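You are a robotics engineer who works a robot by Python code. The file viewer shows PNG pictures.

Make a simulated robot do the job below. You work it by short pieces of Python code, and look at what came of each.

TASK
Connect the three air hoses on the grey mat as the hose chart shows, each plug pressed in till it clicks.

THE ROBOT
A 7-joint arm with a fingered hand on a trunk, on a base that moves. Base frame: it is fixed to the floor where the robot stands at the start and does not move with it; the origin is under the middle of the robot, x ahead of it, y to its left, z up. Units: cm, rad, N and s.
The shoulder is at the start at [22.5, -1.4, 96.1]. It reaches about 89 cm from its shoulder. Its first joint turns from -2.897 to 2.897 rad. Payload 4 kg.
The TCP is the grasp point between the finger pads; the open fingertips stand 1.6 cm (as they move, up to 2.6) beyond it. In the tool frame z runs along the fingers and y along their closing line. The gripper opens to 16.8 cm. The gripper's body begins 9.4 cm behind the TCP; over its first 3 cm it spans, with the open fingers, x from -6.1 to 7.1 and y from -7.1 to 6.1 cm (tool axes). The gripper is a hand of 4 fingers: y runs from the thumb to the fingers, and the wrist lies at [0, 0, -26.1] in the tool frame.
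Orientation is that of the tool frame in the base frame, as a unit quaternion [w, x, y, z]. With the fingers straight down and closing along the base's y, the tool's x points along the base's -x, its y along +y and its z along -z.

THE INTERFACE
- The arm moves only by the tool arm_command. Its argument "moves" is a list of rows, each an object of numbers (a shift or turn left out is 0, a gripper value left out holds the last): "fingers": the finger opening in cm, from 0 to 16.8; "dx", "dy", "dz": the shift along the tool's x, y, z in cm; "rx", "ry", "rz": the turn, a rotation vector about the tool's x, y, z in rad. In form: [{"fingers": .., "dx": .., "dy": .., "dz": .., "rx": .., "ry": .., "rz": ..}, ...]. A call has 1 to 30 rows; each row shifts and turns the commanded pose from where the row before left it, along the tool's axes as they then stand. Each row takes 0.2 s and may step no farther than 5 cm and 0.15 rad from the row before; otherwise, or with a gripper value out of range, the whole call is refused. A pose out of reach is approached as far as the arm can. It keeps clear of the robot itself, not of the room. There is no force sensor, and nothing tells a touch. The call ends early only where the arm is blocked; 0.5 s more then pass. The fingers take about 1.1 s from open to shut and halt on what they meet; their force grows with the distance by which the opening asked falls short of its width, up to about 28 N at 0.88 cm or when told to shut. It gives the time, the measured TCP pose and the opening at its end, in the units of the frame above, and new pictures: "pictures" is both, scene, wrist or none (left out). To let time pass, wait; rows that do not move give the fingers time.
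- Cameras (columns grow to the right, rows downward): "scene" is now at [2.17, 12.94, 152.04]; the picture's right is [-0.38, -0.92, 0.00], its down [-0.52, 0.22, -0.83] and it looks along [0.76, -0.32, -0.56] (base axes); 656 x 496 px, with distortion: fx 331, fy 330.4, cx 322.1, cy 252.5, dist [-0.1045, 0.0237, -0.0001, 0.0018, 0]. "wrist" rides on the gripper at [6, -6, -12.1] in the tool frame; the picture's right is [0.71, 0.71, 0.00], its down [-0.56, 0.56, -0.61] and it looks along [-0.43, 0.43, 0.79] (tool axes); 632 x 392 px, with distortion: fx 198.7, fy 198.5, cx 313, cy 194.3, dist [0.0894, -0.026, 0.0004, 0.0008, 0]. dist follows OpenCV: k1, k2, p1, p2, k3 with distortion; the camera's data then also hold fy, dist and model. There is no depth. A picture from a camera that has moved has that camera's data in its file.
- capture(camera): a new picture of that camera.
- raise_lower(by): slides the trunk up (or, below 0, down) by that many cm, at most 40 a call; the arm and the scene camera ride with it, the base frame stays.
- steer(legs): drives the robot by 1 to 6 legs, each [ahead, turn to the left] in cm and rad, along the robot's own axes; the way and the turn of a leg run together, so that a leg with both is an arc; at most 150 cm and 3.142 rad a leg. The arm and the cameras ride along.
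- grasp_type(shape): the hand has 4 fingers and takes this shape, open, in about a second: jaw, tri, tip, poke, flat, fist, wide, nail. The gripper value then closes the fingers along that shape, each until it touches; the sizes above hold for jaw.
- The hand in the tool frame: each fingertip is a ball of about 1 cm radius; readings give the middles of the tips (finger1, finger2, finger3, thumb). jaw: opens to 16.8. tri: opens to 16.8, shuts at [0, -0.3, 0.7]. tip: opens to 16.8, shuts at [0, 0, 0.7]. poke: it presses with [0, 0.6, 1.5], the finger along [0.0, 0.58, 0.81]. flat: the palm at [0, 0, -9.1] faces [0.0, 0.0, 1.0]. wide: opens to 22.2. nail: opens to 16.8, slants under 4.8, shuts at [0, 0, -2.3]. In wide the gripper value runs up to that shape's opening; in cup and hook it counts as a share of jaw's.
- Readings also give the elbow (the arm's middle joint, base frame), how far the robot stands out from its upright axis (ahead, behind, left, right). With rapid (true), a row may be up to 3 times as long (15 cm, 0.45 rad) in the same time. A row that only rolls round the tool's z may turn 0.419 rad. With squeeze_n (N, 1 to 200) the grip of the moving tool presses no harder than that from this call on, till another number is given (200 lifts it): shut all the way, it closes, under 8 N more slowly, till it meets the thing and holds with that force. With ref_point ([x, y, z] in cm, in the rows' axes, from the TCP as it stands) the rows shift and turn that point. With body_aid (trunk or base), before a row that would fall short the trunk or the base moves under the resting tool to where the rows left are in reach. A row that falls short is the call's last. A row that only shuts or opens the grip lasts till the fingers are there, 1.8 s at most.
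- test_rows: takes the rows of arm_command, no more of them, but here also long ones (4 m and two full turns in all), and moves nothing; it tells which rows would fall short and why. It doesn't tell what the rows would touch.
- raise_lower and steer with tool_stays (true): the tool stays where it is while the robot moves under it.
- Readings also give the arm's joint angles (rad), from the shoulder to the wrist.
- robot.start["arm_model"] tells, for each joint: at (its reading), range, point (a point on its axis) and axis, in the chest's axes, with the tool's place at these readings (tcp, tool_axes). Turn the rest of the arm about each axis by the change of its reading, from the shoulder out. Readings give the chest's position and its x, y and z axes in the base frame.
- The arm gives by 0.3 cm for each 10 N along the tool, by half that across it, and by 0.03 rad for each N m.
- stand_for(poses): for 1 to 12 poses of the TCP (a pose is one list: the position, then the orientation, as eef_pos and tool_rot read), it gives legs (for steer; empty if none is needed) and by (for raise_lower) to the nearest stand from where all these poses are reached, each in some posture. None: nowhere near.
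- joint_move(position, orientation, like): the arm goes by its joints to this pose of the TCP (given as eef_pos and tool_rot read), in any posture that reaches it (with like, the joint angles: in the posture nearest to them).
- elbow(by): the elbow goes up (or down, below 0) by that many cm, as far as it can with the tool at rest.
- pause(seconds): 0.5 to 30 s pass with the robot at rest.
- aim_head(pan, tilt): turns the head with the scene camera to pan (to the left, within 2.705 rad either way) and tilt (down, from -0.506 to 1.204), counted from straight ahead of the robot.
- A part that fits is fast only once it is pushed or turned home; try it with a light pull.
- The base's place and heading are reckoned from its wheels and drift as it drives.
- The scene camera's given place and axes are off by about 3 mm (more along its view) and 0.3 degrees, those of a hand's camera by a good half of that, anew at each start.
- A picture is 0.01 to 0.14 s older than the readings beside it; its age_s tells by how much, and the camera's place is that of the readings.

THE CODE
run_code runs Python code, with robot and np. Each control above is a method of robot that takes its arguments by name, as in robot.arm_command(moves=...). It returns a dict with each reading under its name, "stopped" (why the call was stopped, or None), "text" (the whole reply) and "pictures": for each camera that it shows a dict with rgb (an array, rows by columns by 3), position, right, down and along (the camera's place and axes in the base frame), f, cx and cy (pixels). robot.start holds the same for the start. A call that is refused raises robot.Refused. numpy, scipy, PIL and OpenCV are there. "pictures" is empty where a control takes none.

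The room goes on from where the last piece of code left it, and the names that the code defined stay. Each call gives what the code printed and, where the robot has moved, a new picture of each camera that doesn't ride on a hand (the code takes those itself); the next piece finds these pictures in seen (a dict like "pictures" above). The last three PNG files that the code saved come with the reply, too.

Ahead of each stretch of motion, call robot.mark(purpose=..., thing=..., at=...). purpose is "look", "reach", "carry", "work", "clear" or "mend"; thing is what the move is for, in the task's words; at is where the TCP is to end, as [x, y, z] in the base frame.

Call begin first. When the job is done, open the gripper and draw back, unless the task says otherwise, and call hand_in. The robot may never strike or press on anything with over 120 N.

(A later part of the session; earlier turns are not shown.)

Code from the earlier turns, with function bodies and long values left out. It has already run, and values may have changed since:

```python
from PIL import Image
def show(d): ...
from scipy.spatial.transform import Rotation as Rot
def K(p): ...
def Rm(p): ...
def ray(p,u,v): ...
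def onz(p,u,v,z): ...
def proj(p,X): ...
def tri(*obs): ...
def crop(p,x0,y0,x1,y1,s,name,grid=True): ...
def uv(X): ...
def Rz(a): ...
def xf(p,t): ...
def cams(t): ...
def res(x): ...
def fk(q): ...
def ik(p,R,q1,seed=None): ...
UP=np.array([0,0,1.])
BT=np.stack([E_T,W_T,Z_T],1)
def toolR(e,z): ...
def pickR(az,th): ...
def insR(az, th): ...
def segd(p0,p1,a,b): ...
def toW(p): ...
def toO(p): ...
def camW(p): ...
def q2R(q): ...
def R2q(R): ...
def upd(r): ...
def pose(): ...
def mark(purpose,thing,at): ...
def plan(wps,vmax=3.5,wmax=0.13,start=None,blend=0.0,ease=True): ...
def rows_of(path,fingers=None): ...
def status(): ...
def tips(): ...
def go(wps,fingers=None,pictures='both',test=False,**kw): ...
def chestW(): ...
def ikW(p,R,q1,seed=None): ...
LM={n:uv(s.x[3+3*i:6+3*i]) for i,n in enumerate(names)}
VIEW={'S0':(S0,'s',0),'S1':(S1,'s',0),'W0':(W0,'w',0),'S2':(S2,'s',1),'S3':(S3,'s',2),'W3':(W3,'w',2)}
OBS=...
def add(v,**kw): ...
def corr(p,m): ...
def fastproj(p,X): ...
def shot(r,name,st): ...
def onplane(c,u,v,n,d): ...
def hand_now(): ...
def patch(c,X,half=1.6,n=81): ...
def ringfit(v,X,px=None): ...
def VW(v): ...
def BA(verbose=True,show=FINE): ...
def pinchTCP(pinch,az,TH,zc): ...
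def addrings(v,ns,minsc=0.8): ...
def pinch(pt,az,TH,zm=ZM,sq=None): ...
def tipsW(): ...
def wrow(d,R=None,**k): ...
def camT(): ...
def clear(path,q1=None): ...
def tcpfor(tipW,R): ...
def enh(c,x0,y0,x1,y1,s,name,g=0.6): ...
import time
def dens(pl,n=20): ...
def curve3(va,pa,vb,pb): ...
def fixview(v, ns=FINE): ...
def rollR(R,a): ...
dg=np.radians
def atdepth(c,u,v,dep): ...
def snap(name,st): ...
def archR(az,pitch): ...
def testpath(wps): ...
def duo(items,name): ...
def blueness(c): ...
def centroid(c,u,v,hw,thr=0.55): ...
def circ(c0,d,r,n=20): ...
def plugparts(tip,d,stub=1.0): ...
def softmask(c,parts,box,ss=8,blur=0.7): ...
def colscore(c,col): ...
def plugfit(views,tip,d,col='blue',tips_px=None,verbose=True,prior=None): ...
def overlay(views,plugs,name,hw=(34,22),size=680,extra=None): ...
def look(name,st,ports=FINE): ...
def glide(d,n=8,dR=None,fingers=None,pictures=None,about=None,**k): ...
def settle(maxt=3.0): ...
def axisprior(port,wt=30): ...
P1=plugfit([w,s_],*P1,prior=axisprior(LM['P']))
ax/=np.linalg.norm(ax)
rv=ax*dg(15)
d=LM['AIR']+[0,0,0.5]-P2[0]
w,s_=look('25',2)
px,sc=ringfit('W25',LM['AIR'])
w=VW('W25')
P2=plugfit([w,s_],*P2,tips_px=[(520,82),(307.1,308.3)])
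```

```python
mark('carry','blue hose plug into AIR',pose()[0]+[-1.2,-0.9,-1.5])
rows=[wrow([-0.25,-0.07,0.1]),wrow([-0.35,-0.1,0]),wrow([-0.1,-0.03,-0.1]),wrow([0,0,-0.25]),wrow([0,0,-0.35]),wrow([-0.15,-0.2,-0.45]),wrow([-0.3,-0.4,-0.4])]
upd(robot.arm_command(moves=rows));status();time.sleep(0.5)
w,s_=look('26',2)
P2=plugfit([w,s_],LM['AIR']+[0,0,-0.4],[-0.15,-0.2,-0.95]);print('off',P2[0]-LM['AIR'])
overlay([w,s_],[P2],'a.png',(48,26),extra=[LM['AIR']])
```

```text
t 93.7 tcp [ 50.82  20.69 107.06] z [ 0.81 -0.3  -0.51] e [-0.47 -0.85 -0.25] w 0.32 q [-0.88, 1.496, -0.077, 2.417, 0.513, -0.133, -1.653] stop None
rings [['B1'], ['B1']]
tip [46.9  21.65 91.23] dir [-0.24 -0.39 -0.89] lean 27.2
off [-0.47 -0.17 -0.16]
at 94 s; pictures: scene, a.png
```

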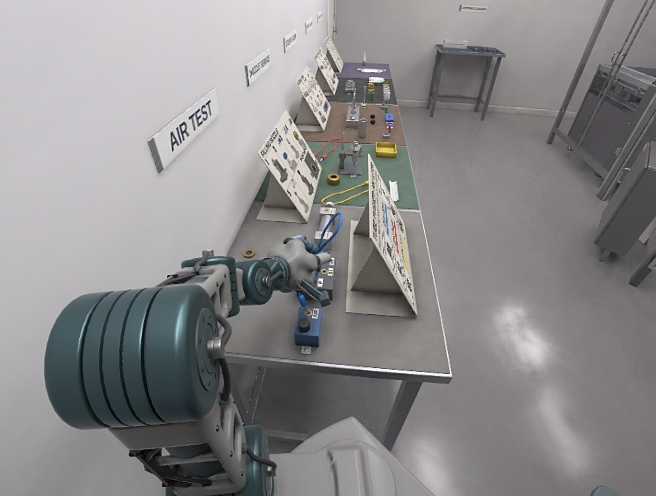

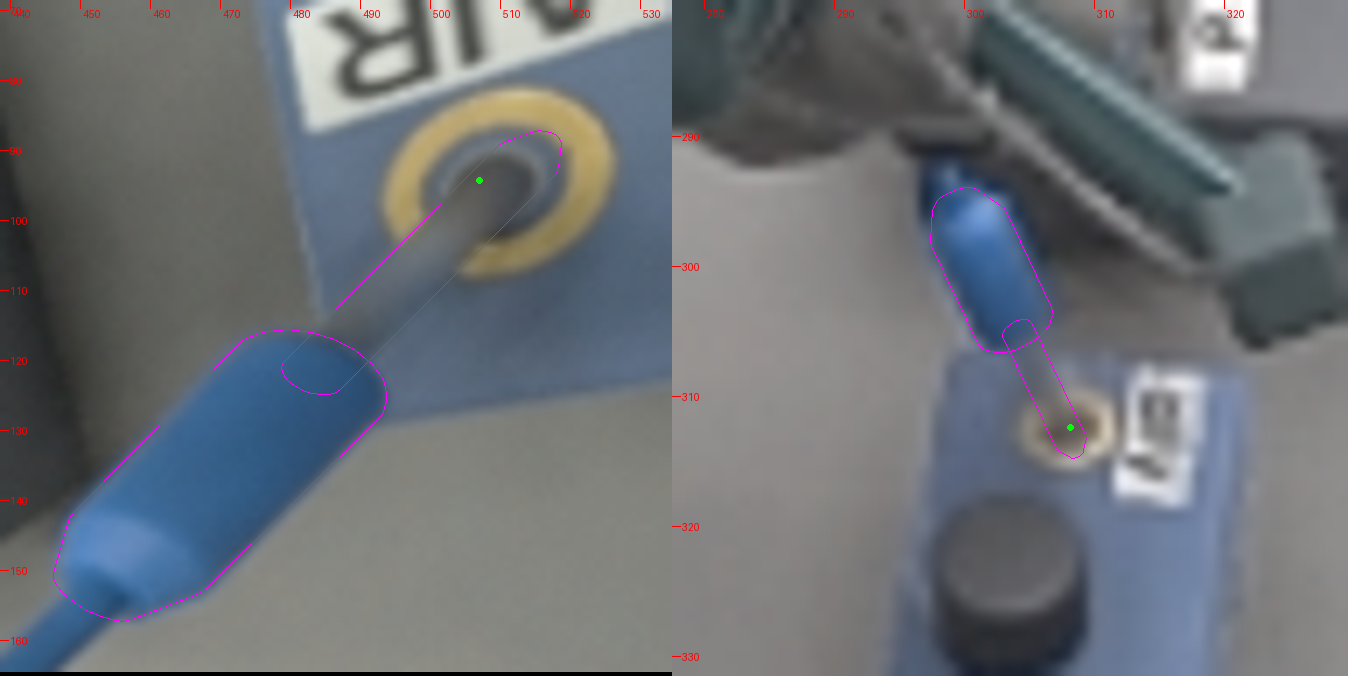

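```python
d=np.array([-1.8,-3.8,0.0])
mark('carry','blue hose plug into AIR',pose()[0]+d)
glide(d,6);time.sleep(0.5)
w,s_=look('27',2)
P2=plugfit([w],LM['AIR']+[0,0,-0.5],[-0.1,-0.15,-0.98],prior=axisprior(LM['AIR']));print('off',P2[0]-LM['AIR'])
P1=plugfit([w],*P1,prior=axisprior(LM['P']));print('off',P1[0]-LM['P'])
overlay([w,w],[P2,P1],'a.png',(48,100),extra=[LM['AIR']]);crop(w,0,0,632,392,2,'c.png')
```

```text
t 95.5 tcp [ 48.98  16.93 106.94] z [ 0.81 -0.3  -0.51] e [-0.47 -0.84 -0.25] w 0.32 q [-1.042, 1.827, -0.068, 2.393, 0.374, -0.168, -1.766] stop None
rings [[], []]
tip [47.3  21.86 90.17] dir [-0.02 -0.02 -1.  ] lean 2.0
off [-0.07  0.03 -1.22]
tip [58.07 22.14 89.65] dir [ 0.05  0.3  -0.95] lean 17.4
off [ 0.06  0.3  -1.77]
at 95 s; pictures: scene, a.png, c.png
```

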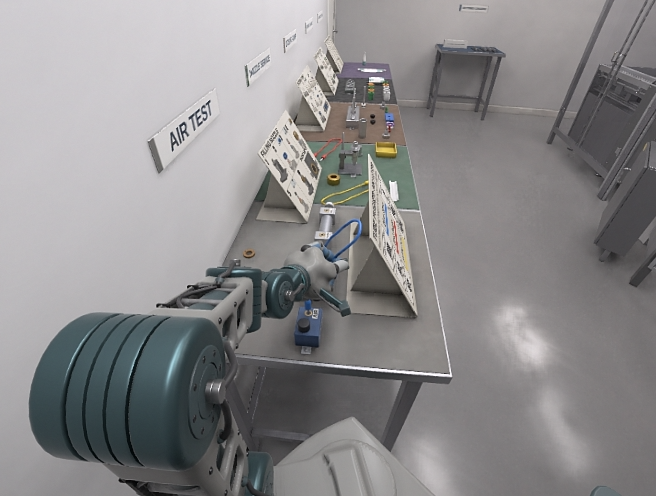

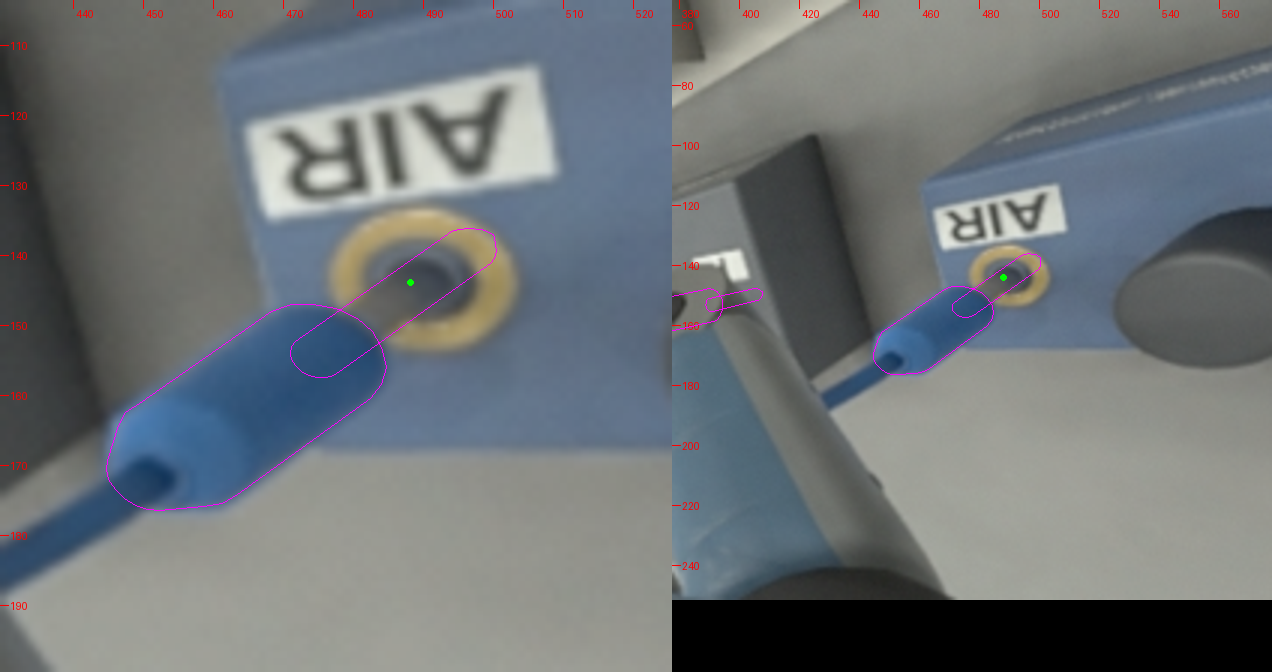

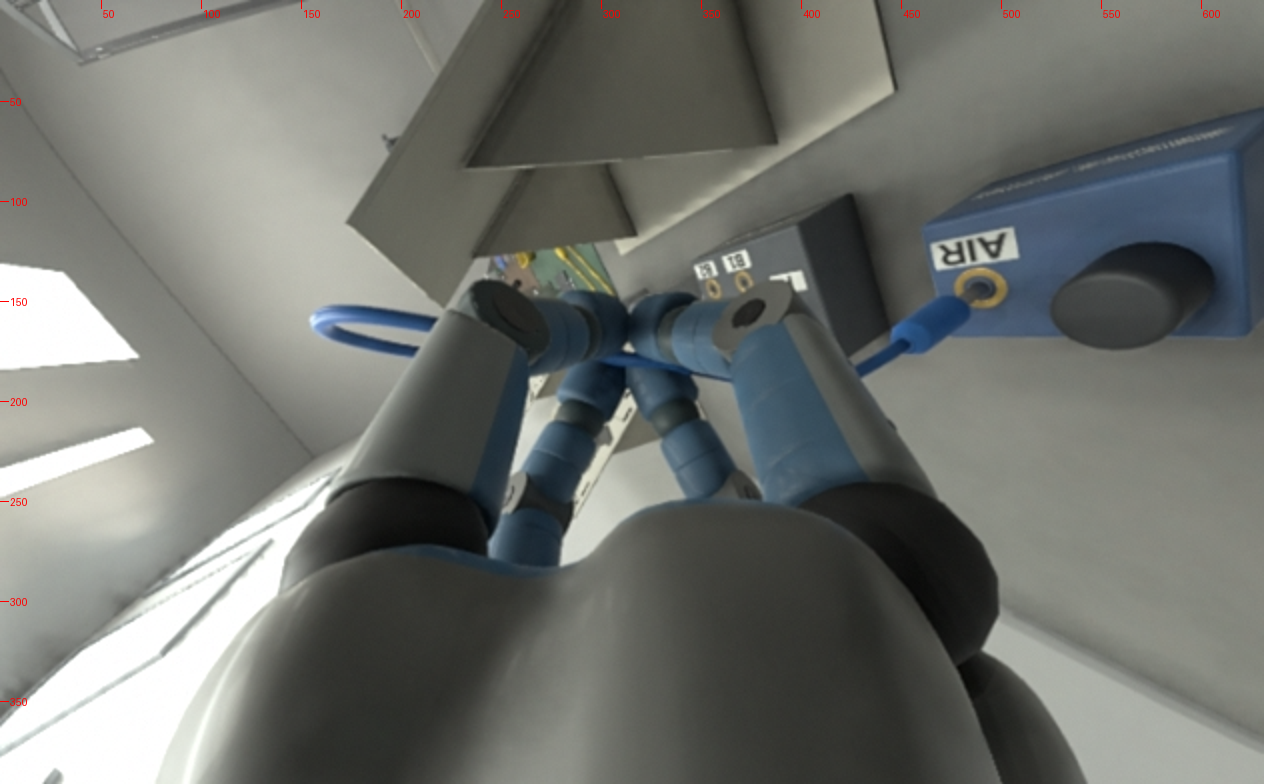

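```python
def lowpinch(port,hgt,R): return port+[0,0,hgt]-R@BT@np.array([0,1.68,0.6])
Rq=archR(dg(-4),dg(45))
pq=lowpinch(LM['AIR'],3.85,Rq)
wp=[([49.3,19.6,102.5],archR(dg(-14),dg(41))),(pq+[0,0,3],Rq),(pq,Rq)]
testpath(wp+[(pq-[0,0,2.3],Rq)])
```

```text
every row is in reach
at 95 s; pictures: scene
```

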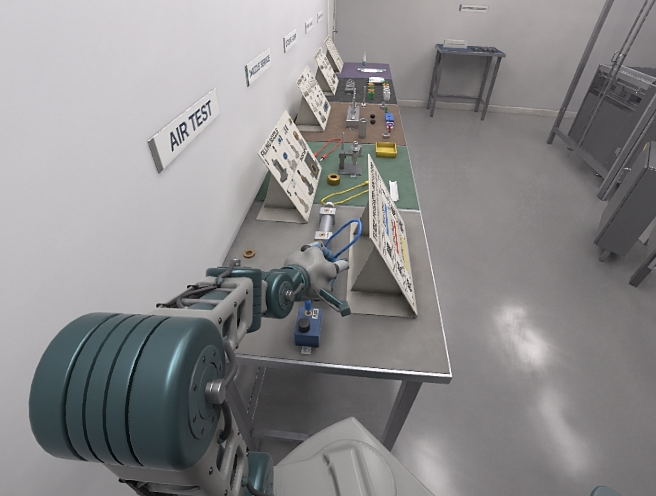

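```python
mark('reach','blue hose plug in AIR',pq)
r=go(wp[:2],fingers=1.7,vmax=1.3,wmax=0.07,blend=1.5);print(tips())
w,s_=look('28',2)
crop(w,0,0,632,392,2,'a.png');crop(s_,240,180,400,360,5,'b.png')
```

```text
t 98.1 tcp [48.09 21.75 99.87] z [ 0.7  -0.05 -0.71] e [-0.07 -1.    0.  ] w 1.61 q [-1.072, 2.026, 0.049, 2.328, -0.016, -0.023, -2.372] stop None
[[ 0.91  0.95  0.44]
 [-0.98  1.    0.41]
 [-0.98 -0.92  0.5 ]
 [ 1.12 -1.08  0.53]]
rings [['B1'], ['A2']]
at 98 s; pictures: scene, a.png, b.png
```

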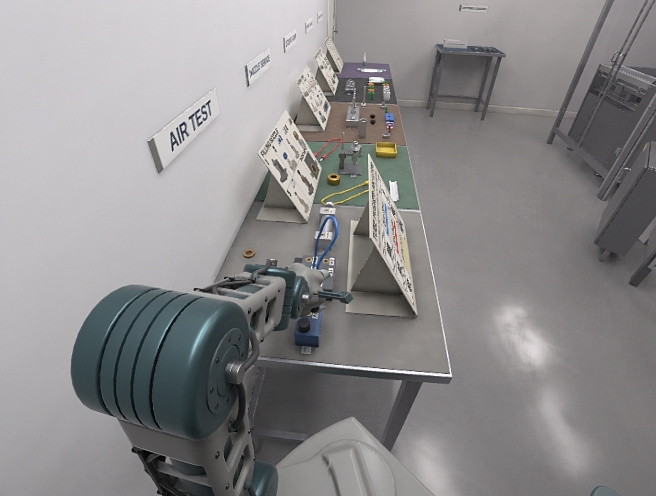

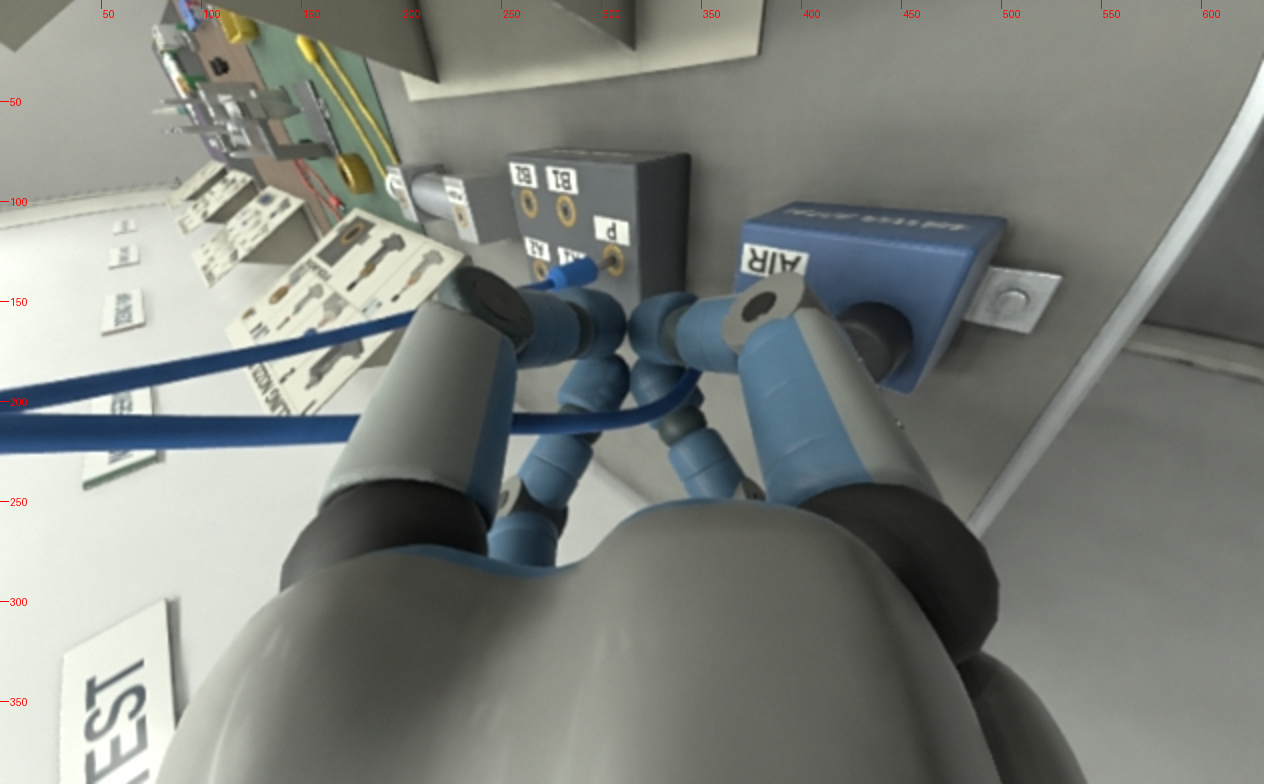

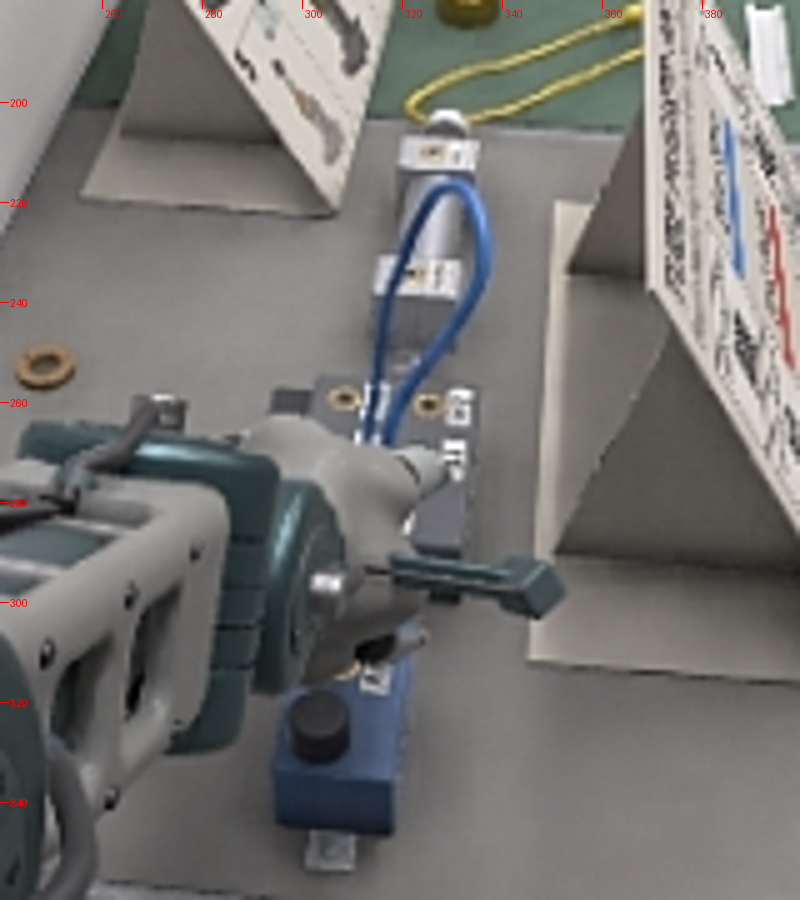

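```python
upd(robot.arm_command(moves=[{'fingers':4.8}]));status();print(tips())
w,s_=look('29',2)
overlay([w,s_],[(LM['AIR']+[0,0,-1.2],-UP)],'a.png',(60,26),extra=[LM['AIR']])
```

```text
t 99.0 tcp [48.08 21.75 99.86] z [ 0.71 -0.06 -0.71] e [-0.08 -1.    0.  ] w 4.83 q [-1.072, 2.026, 0.049, 2.33, -0.016, -0.024, -2.372] stop None
[[ 2.42  2.28  0.73]
 [-2.35  2.33  0.63]
 [-2.35 -2.24  0.7 ]
 [ 2.3  -2.37  0.64]]
rings [['B1'], ['A2']]
at 99 s; pictures: scene, a.png
```

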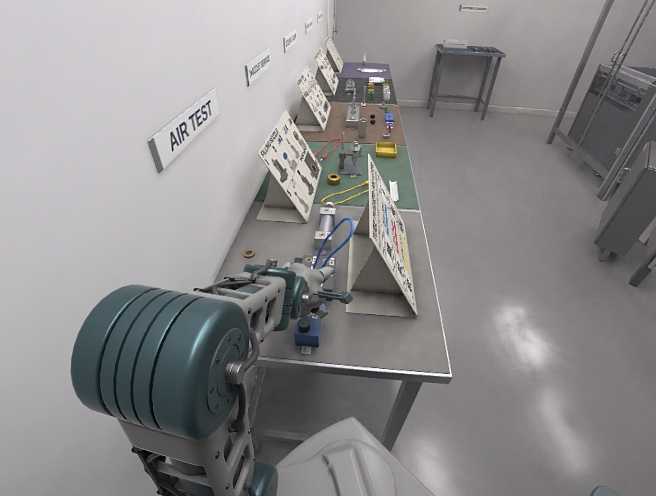

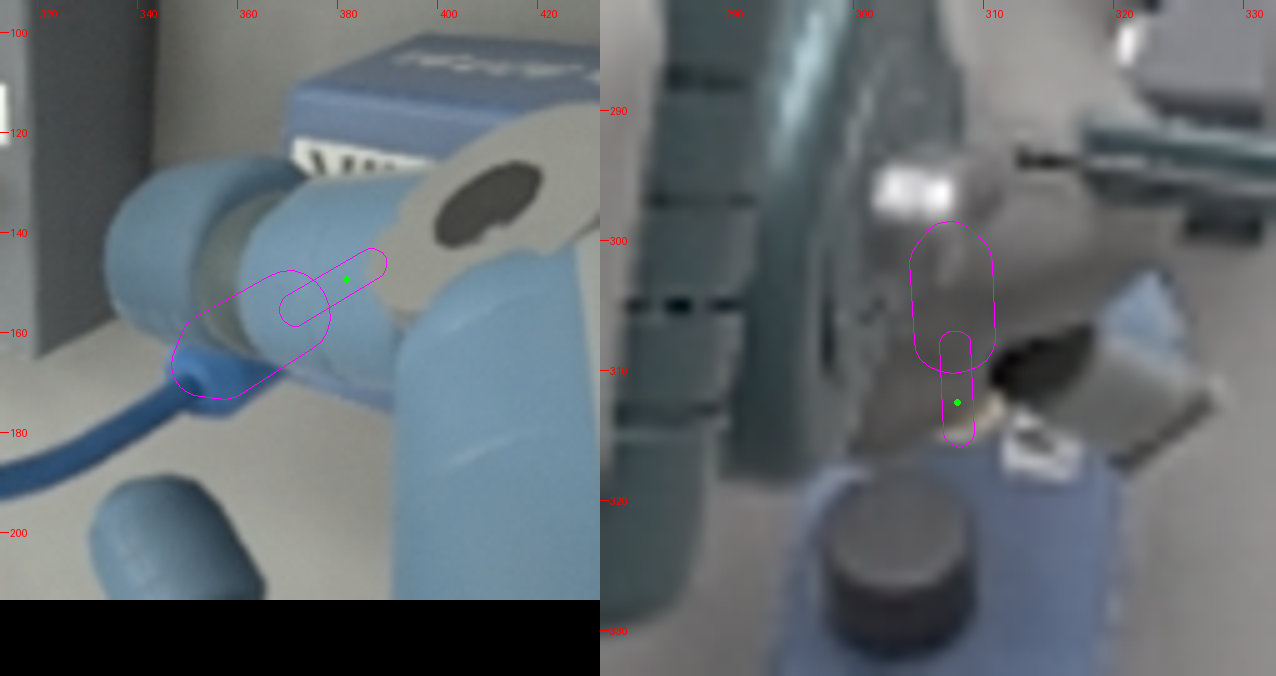

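```python
mark('reach','blue hose plug in AIR',pq)
rows=rows_of(plan([(pq+[-0.1,0.05,0],Rq)],vmax=1.3))+[{'fingers':0}]
upd(robot.arm_command(moves=rows,squeeze_n=20));status();print(tips());print(tipsW())
w,s_=look('30',2)
overlay([w,s_],[(LM['AIR']+[0,0,-1.2],-UP)],'a.png',(60,26),extra=[LM['AIR']])
```

```text
t 102.8 tcp [47.97 21.78 96.83] z [ 0.71 -0.05 -0.71] e [-0.06 -1.   -0.  ] w 0.29 q [-1.065, 2.026, 0.134, 2.365, -0.026, -0.145, -2.386] stop None
[[ 1.27  1.25  0.5 ]
 [-1.42  1.46  0.61]
 [-0.71 -0.68  0.74]
 [ 0.47 -0.54  0.76]]
[[47.35 20.55 95.59]
 [47.46 23.24 95.36]
 [49.01 22.42 96.79]
 [48.85 21.25 96.67]]
rings [[], ['A1', 'A2', 'B2']]
at 103 s; pictures: scene, a.png
```

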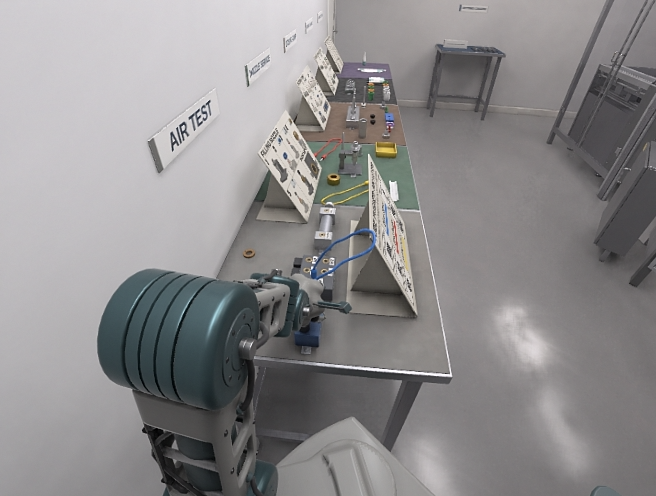

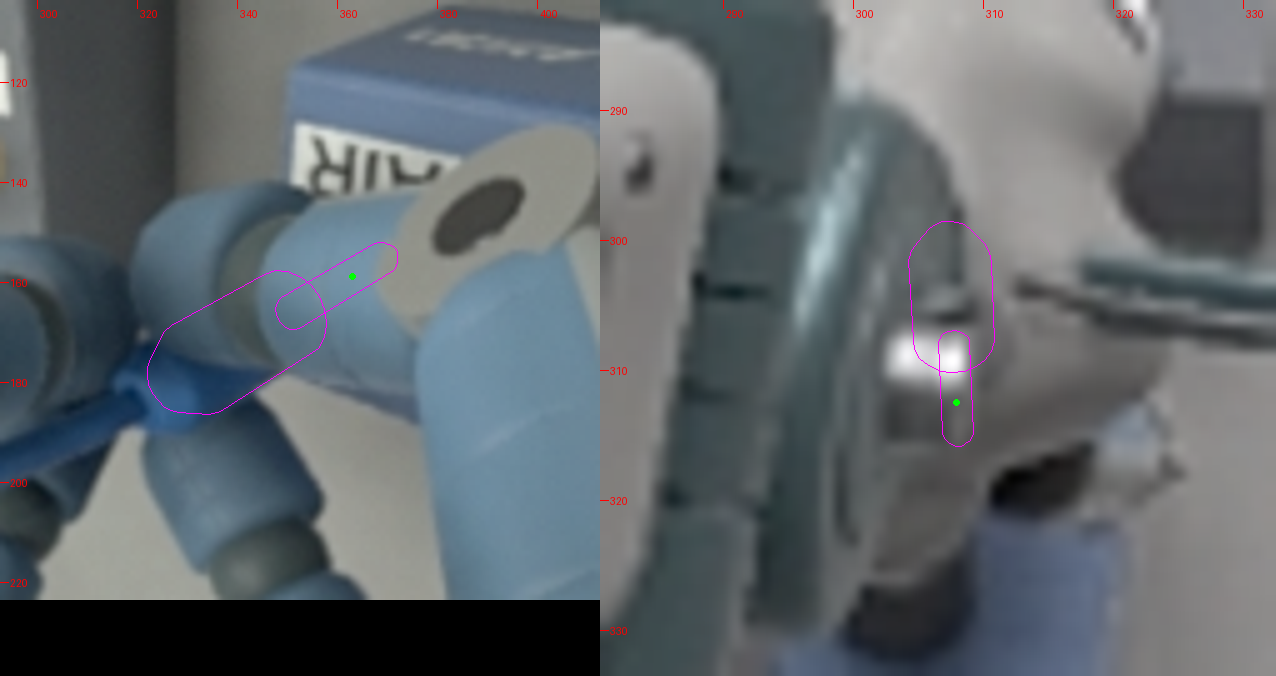

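```python
mark('work','blue hose plug in AIR',pose()[0]+[0,0,-2.7])
p0=pose()[0]
rows=[wrow([0,0,-z]) for z in(0.3,0.6,0.6,0.5,0.4,0.3)]
upd(robot.arm_command(moves=rows));status();print('moved',pose()[0]-p0);print(tips());print(tipsW())
w,s_=look('31',2)
overlay([w,s_],[(LM['AIR']+[0,0,-3.0],-UP)],'a.png',(60,26),extra=[LM['AIR']])
```

```text
t 104.4 tcp [47.91 21.74 94.87] z [ 0.71 -0.05 -0.7 ] e [-0.07 -1.   -0.  ] w 0.32 q [-1.061, 2.026, 0.195, 2.386, -0.03, -0.234, -2.389] stop None
moved [-0.06 -0.04 -1.96]
[[ 1.27  1.25  0.5 ]
 [-1.47  1.53  0.54]
 [-0.71 -0.68  0.74]
 [ 0.47 -0.54  0.76]]
[[47.3  20.51 93.62]
 [47.32 23.25 93.41]
 [48.96 22.38 94.84]
 [48.79 21.21 94.72]]
rings [[], ['A1', 'A2', 'B1']]
at 104 s; pictures: scene, a.png
```

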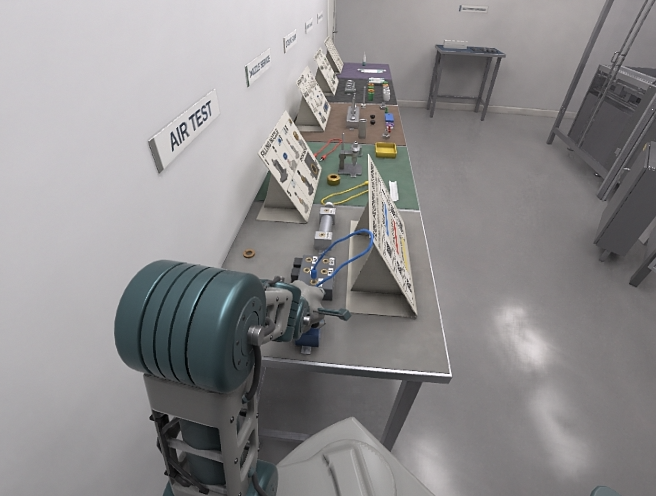

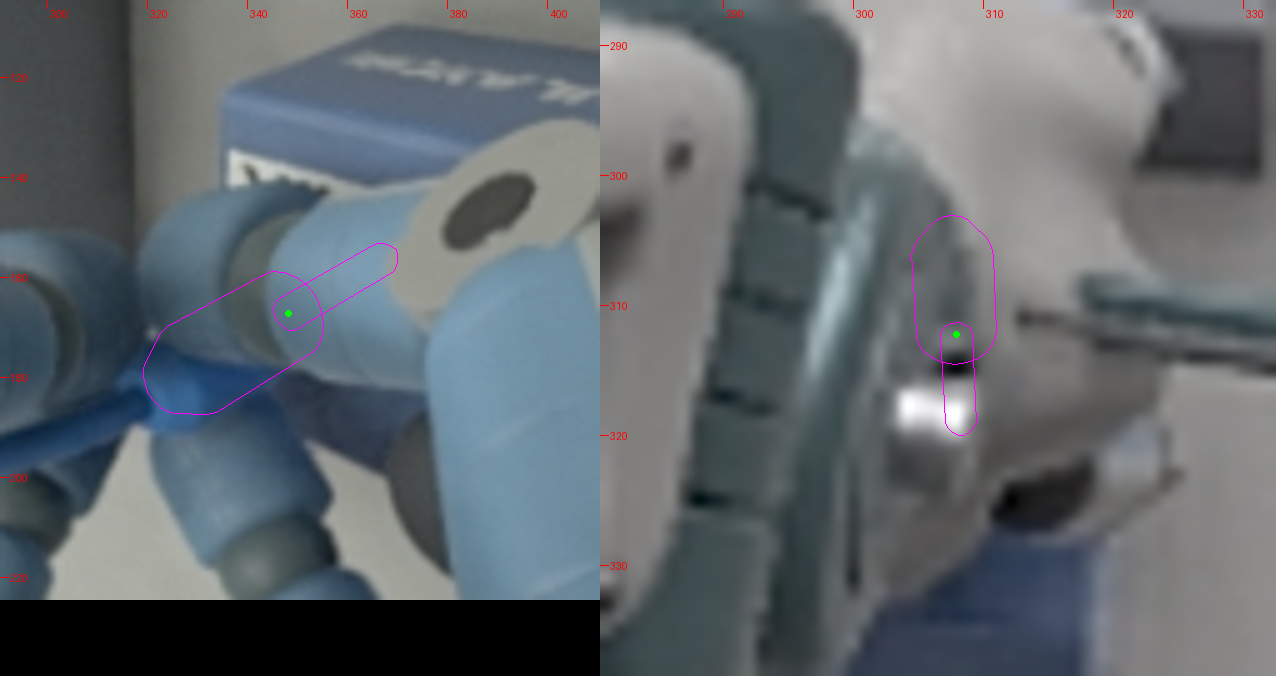

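```python
p1=pose()[0]
upd(robot.arm_command(moves=[wrow([0,0,-0.25]),wrow([0,0,-0.2])],squeeze_n=28));status();print('moved',pose()[0]-p1);print(tips());print(tipsW())
w,s_=look('32',2)
overlay([w,s_],[(LM['AIR']+[0,0,-3.0],-UP)],'a.png',(60,26),extra=[LM['AIR']])
```

```text
t 105.2 tcp [47.82 21.7  94.21] z [ 0.71 -0.04 -0.7 ] e [-0.06 -1.   -0.  ] w 0.37 q [-1.059, 2.028, 0.213, 2.389, -0.035, -0.253, -2.395] stop None
moved [-0.08 -0.03 -0.66]
[[ 1.27  1.25  0.5 ]
 [-1.47  1.53  0.54]
 [-0.63 -0.6   0.83]
 [ 0.46 -0.49  0.69]]
[[47.23 20.48 92.96]
 [47.24 23.22 92.74]
 [48.88 22.27 94.06]
 [48.63 21.19 94.07]]
rings [[], ['A2', 'B1', 'B2']]
at 105 s; pictures: scene, a.png
```

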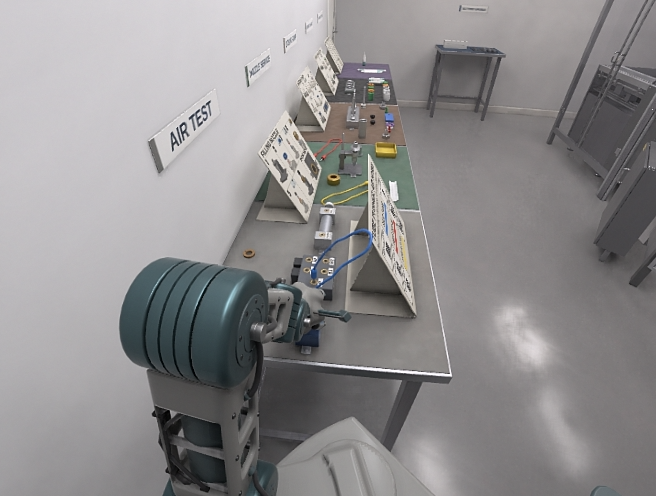

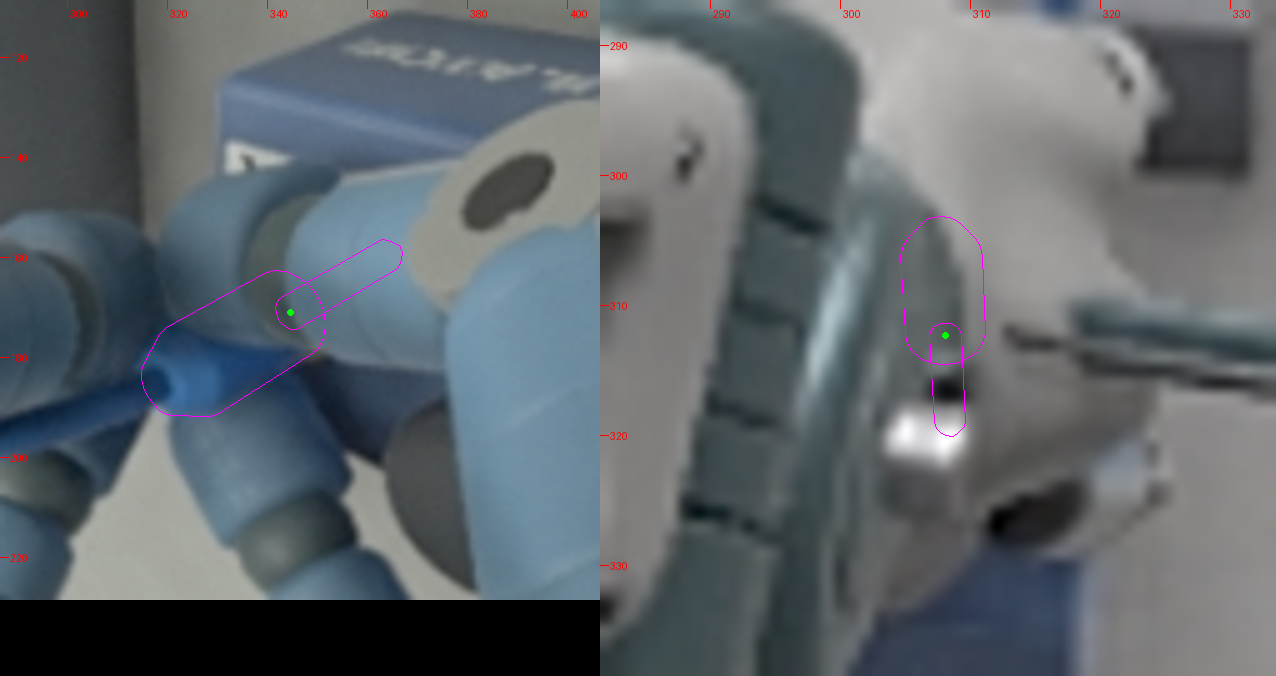

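```python
p1=pose()[0]
mark('work','blue hose plug in AIR',p1+[0,0,0.7])
upd(robot.arm_command(moves=[wrow([0,0,0.5]),wrow([0,0,0.5]),wrow([0,0,0.3])]));status();print('moved',pose()[0]-p1);print(tips())
w,s_=look('33',2)
overlay([w,s_],[(LM['AIR']+[0,0,-3.0],-UP)],'a.png',(60,26),extra=[LM['AIR']]);crop(s_,270,210,400,360,6,'b.png')
```

```text
t 106.1 tcp [47.95 21.81 94.54] z [ 0.7  -0.05 -0.71] e [-0.07 -1.   -0.  ] w 0.31 q [-1.056, 2.025, 0.197, 2.386, -0.031, -0.223, -2.393] stop None
moved [0.12 0.11 0.33]
[[ 1.27  1.25  0.5 ]
 [-1.47  1.53  0.54]
 [-0.63 -0.6   0.83]
 [ 0.5  -0.54  0.7 ]]
rings [[], ['A1', 'A2', 'B1']]
at 106 s; pictures: scene, a.png, b.png
```

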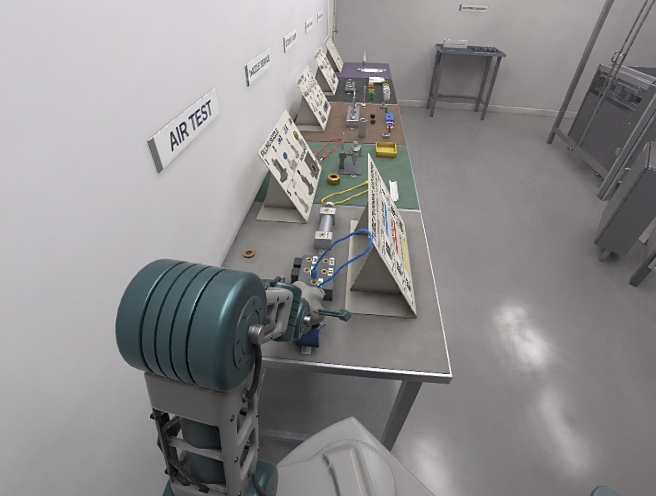

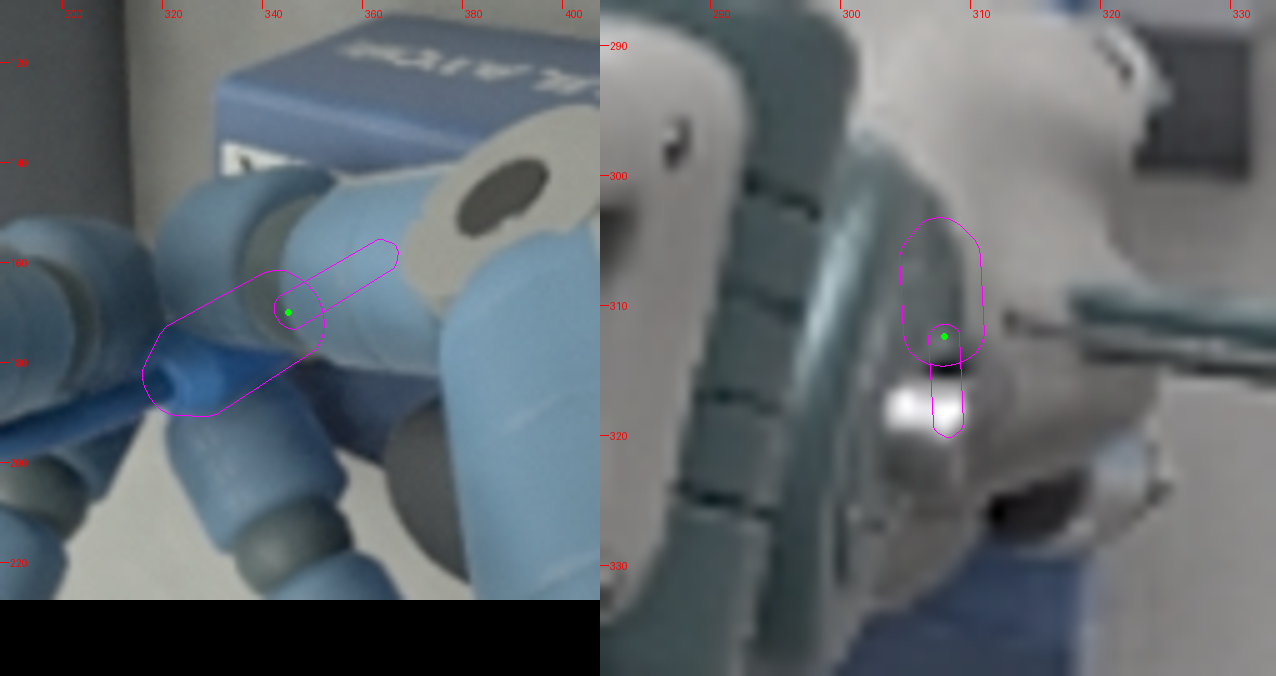

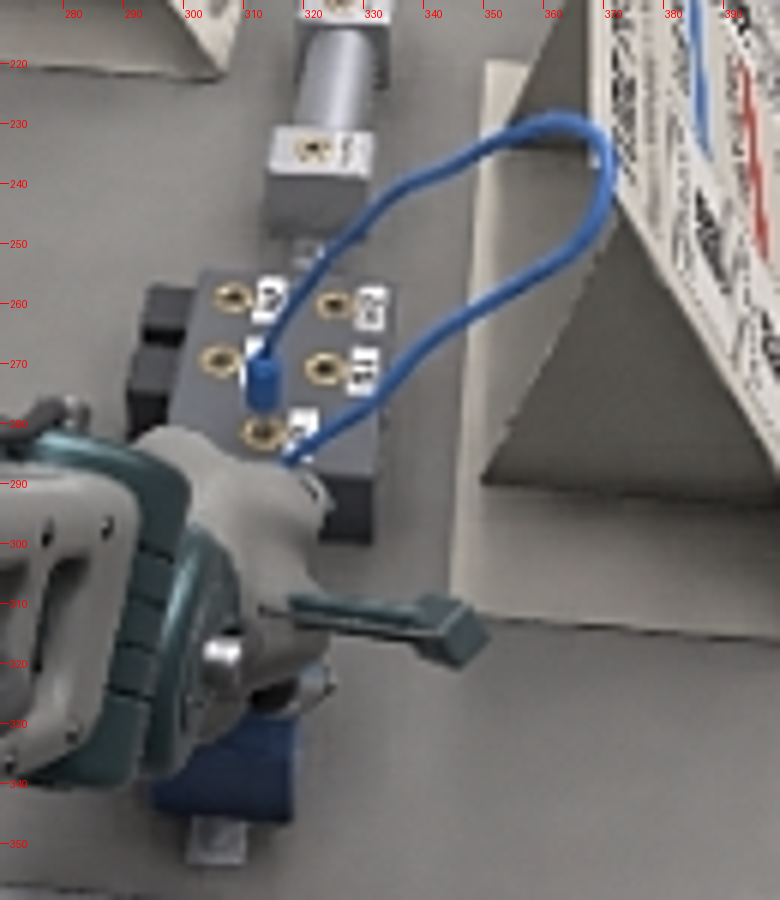

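```python
p,R=pose()
mark('clear','blue hose plug in AIR',p+[-4.5,0.8,5.5])
upd(robot.arm_command(moves=[wrow([0,0,-0.35]),{'fingers':5.0}]))
Rq=archR(dg(-55),dg(48));hd=np.array([np.cos(dg(-55)),np.sin(dg(-55)),0])
pq=lowpinch(LM['P'],2.3+1.9,Rq)
wp=[(p+[-4.5,0.8,5.5],R),([46,29,103],archR(dg(-28),dg(47))),(pq-4.5*hd+[0,0,3],Rq)]
testpath(wp+[(pq,Rq),(pq-[0,0,3.5],Rq)])
mark('reach','blue hose plug in P',pq)
r=go(wp,vmax=2.2,wmax=0.11,blend=1.5)
w,s_=look('34',2)
P1=plugfit([w,s_],LM['P']+[0,0,-0.7],-UP,prior=axisprior(LM['P']));print(P1[0]-LM['P'])
overlay([w,s_],[P1,(LM['AIR']+[0,0,-3.0],-UP)],'a.png',(60,40),extra=[LM['P']]);crop(w,0,0,632,392,2,'b.png')
```

```text
every row is in reach

t 111.2 tcp [ 55.91  24.87 100.05] z [ 0.38 -0.55 -0.75] e [-0.82 -0.57  0.  ] w 5.06 q [-0.738, 1.131, 0.539, 1.634, 0.922, 0.599, -1.614] stop None
rings [['A1', 'A2'], ['A1', 'B1', 'B2']]
tip [58.01 21.88 90.41] dir [-0.    0.04 -1.  ] lean 2.1
[ 0.    0.04 -1.02]
at 111 s; pictures: scene, a.png, b.png
```

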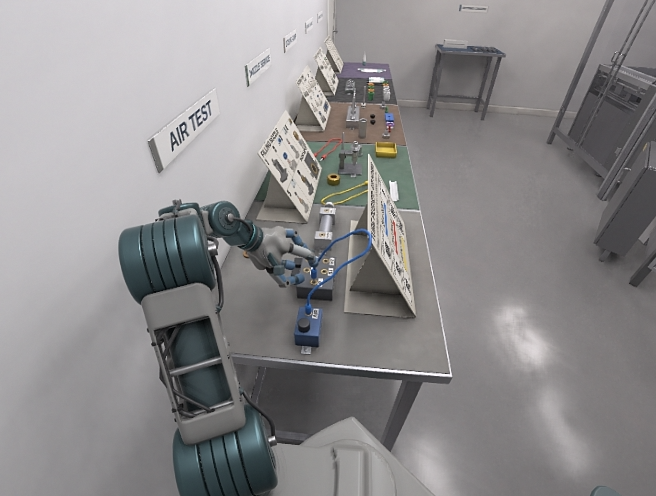

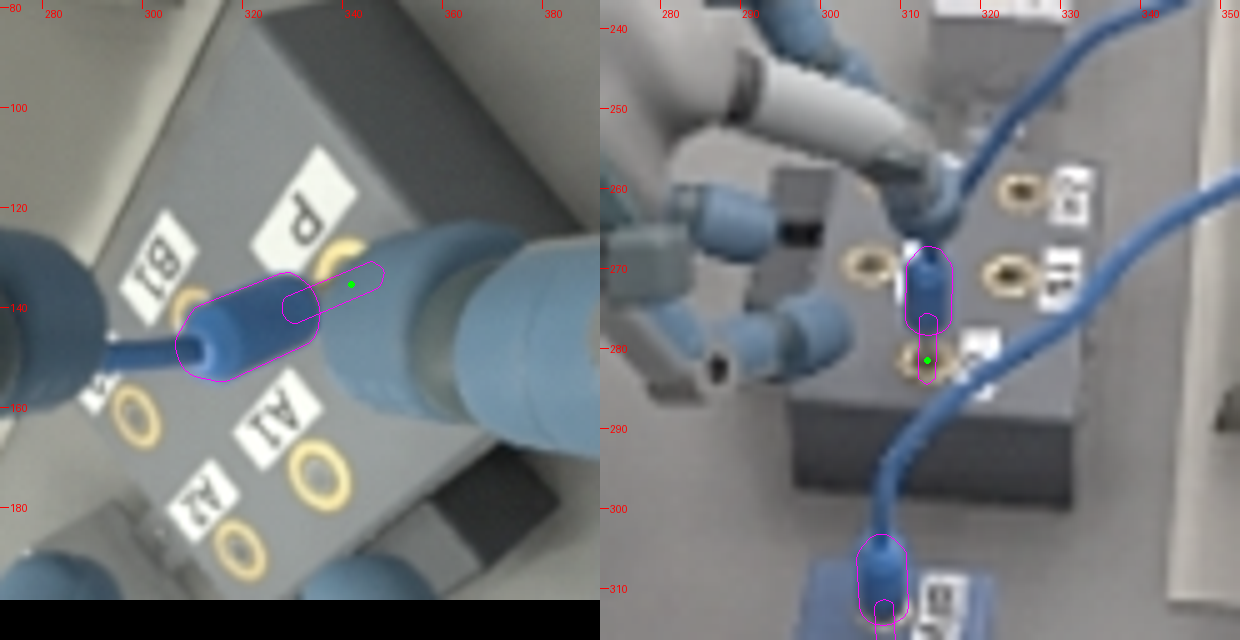

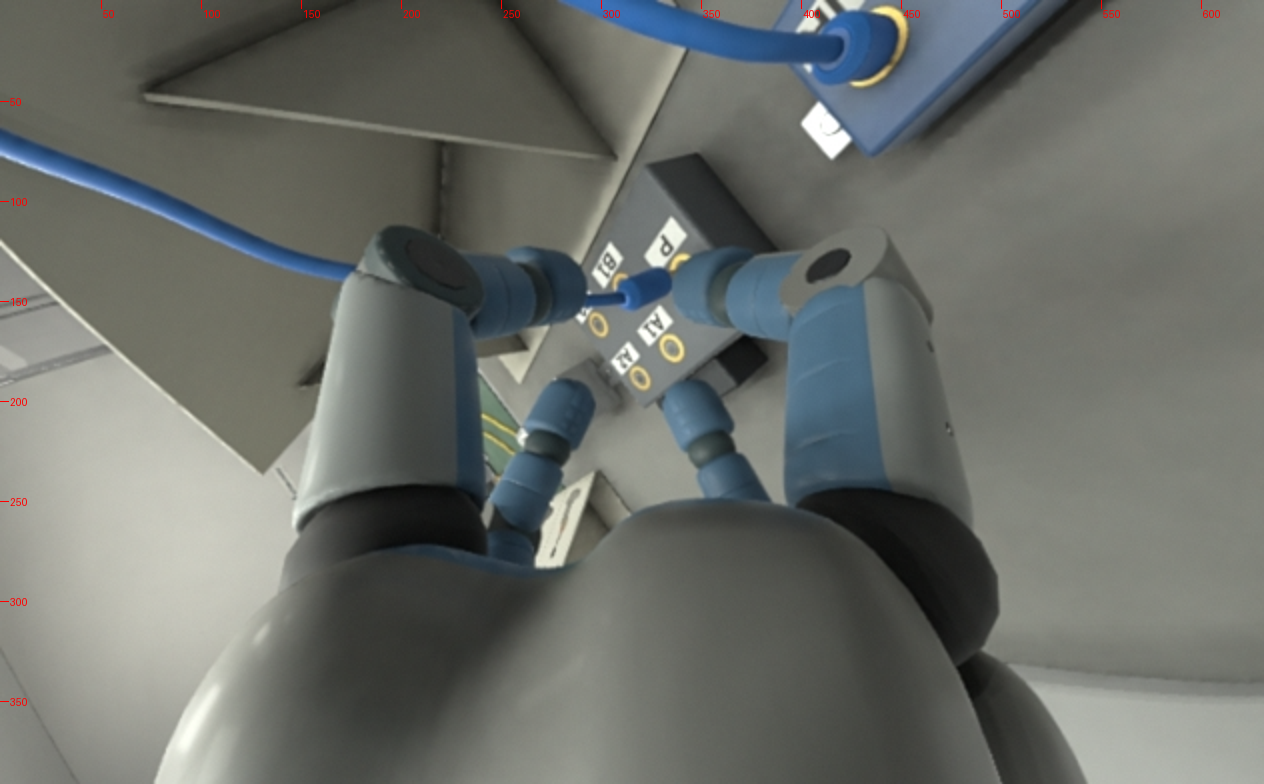

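```python
def press(port,depth,Rq,what,tag,st,via=None):
    pq=lowpinch(LM[port],3-depth+1.85,Rq)
    mark('reach',what,pq)
    rows=rows_of(plan((via or [])+[(pq+[0,0,0.9],Rq),(pq,Rq)],vmax=1.6,blend=0.8))+[{'fingers':0}]
    upd(robot.arm_command(moves=rows,squeeze_n=28));status();print(tips())
    p0=pose()[0];L=3-depth+1.35
    mark('work',what,p0-[0,0,L-1])
    f=np.array([.1,.2,.2,.17,.13,.1,.06,.04]);upd(robot.arm_command(moves=[wrow([0,0,-L*x]) for x in f]));status();print('asked',L,'moved',pose()[0]-p0)
    w,s_=look(tag,st)
    overlay([w,s_],[(LM[port]+[0,0,-3.0],-UP)],'a.png',(60,26),extra=[LM[port]])
press('P',1.0,Rq,'blue hose plug in P','35',2)
```

```text
t 115.5 tcp [58.33 21.18 96.76] z [ 0.39 -0.54 -0.74] e [-0.82 -0.58 -0.  ] w 1.07 q [-0.698, 1.21, 0.595, 1.653, 0.815, 0.487, -1.6] stop None
[[ 1.39  1.39  0.53]
 [-1.34  1.29  0.49]
 [-0.62 -0.65  0.63]
 [ 0.51 -0.55  0.46]]
t 117.3 tcp [58.54 21.24 94.27] z [ 0.39 -0.55 -0.74] e [-0.82 -0.58 -0.01] w 1.09 q [-0.7, 1.211, 0.649, 1.672, 0.791, 0.433, -1.539] stop None
asked 3.35 moved [ 0.21  0.07 -2.49]
rings [['A2'], ['B2']]
at 117 s; pictures: scene, a.png
```

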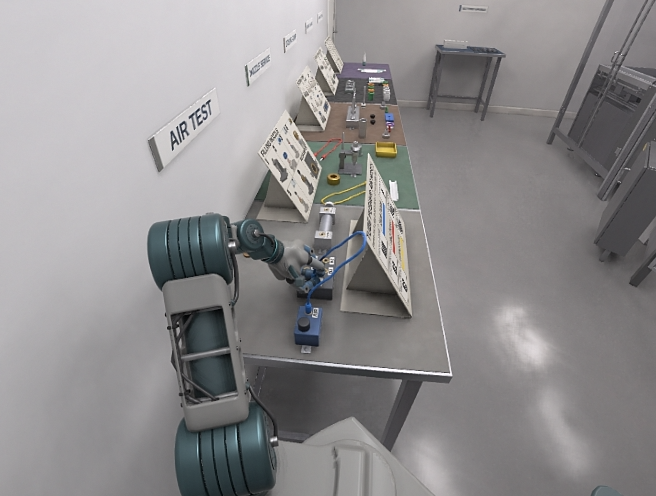

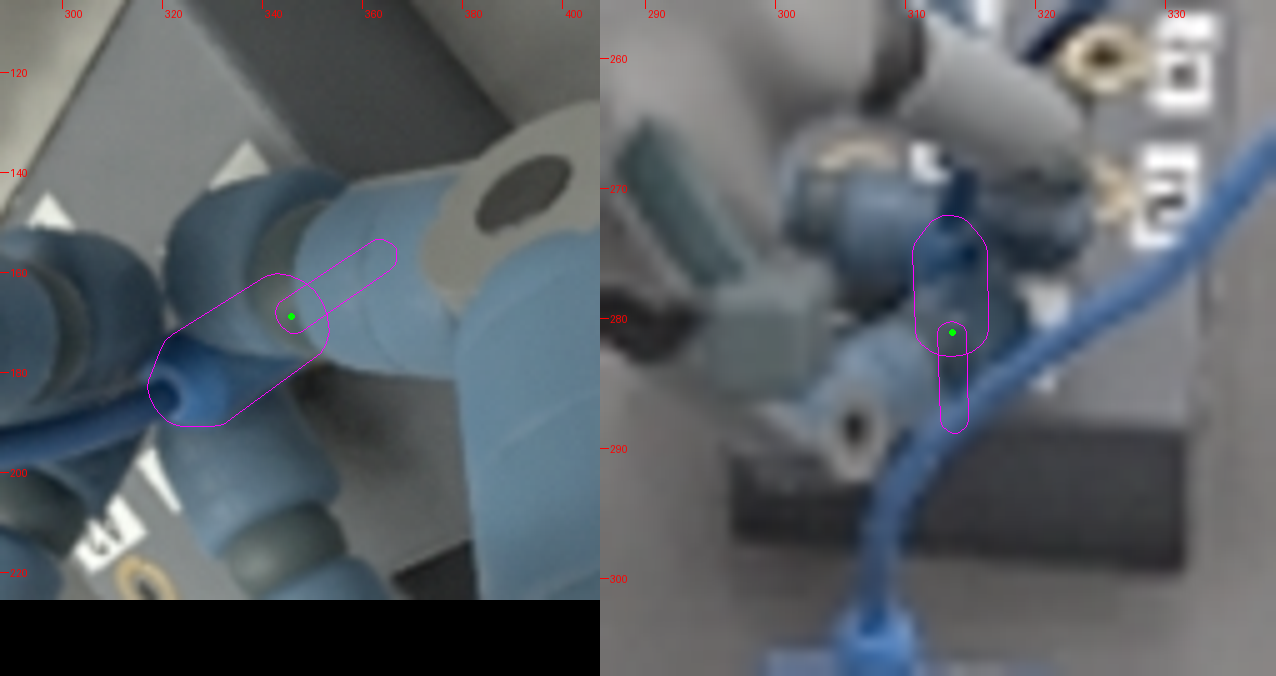

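```python
ims=[crop(VIEW[v][0],290,140,430,330,4,'tmp.jpg') for v in('S18','S34','S35')]
out=Image.new('RGB',(560*3,760));[out.paste(im,(560*i,0)) for i,im in enumerate(ims)];out.save('a.png')
crop(VIEW['W35'][0],0,0,632,392,2,'b.png')
```

```text
at 117 s; pictures: a.png, b.png
```

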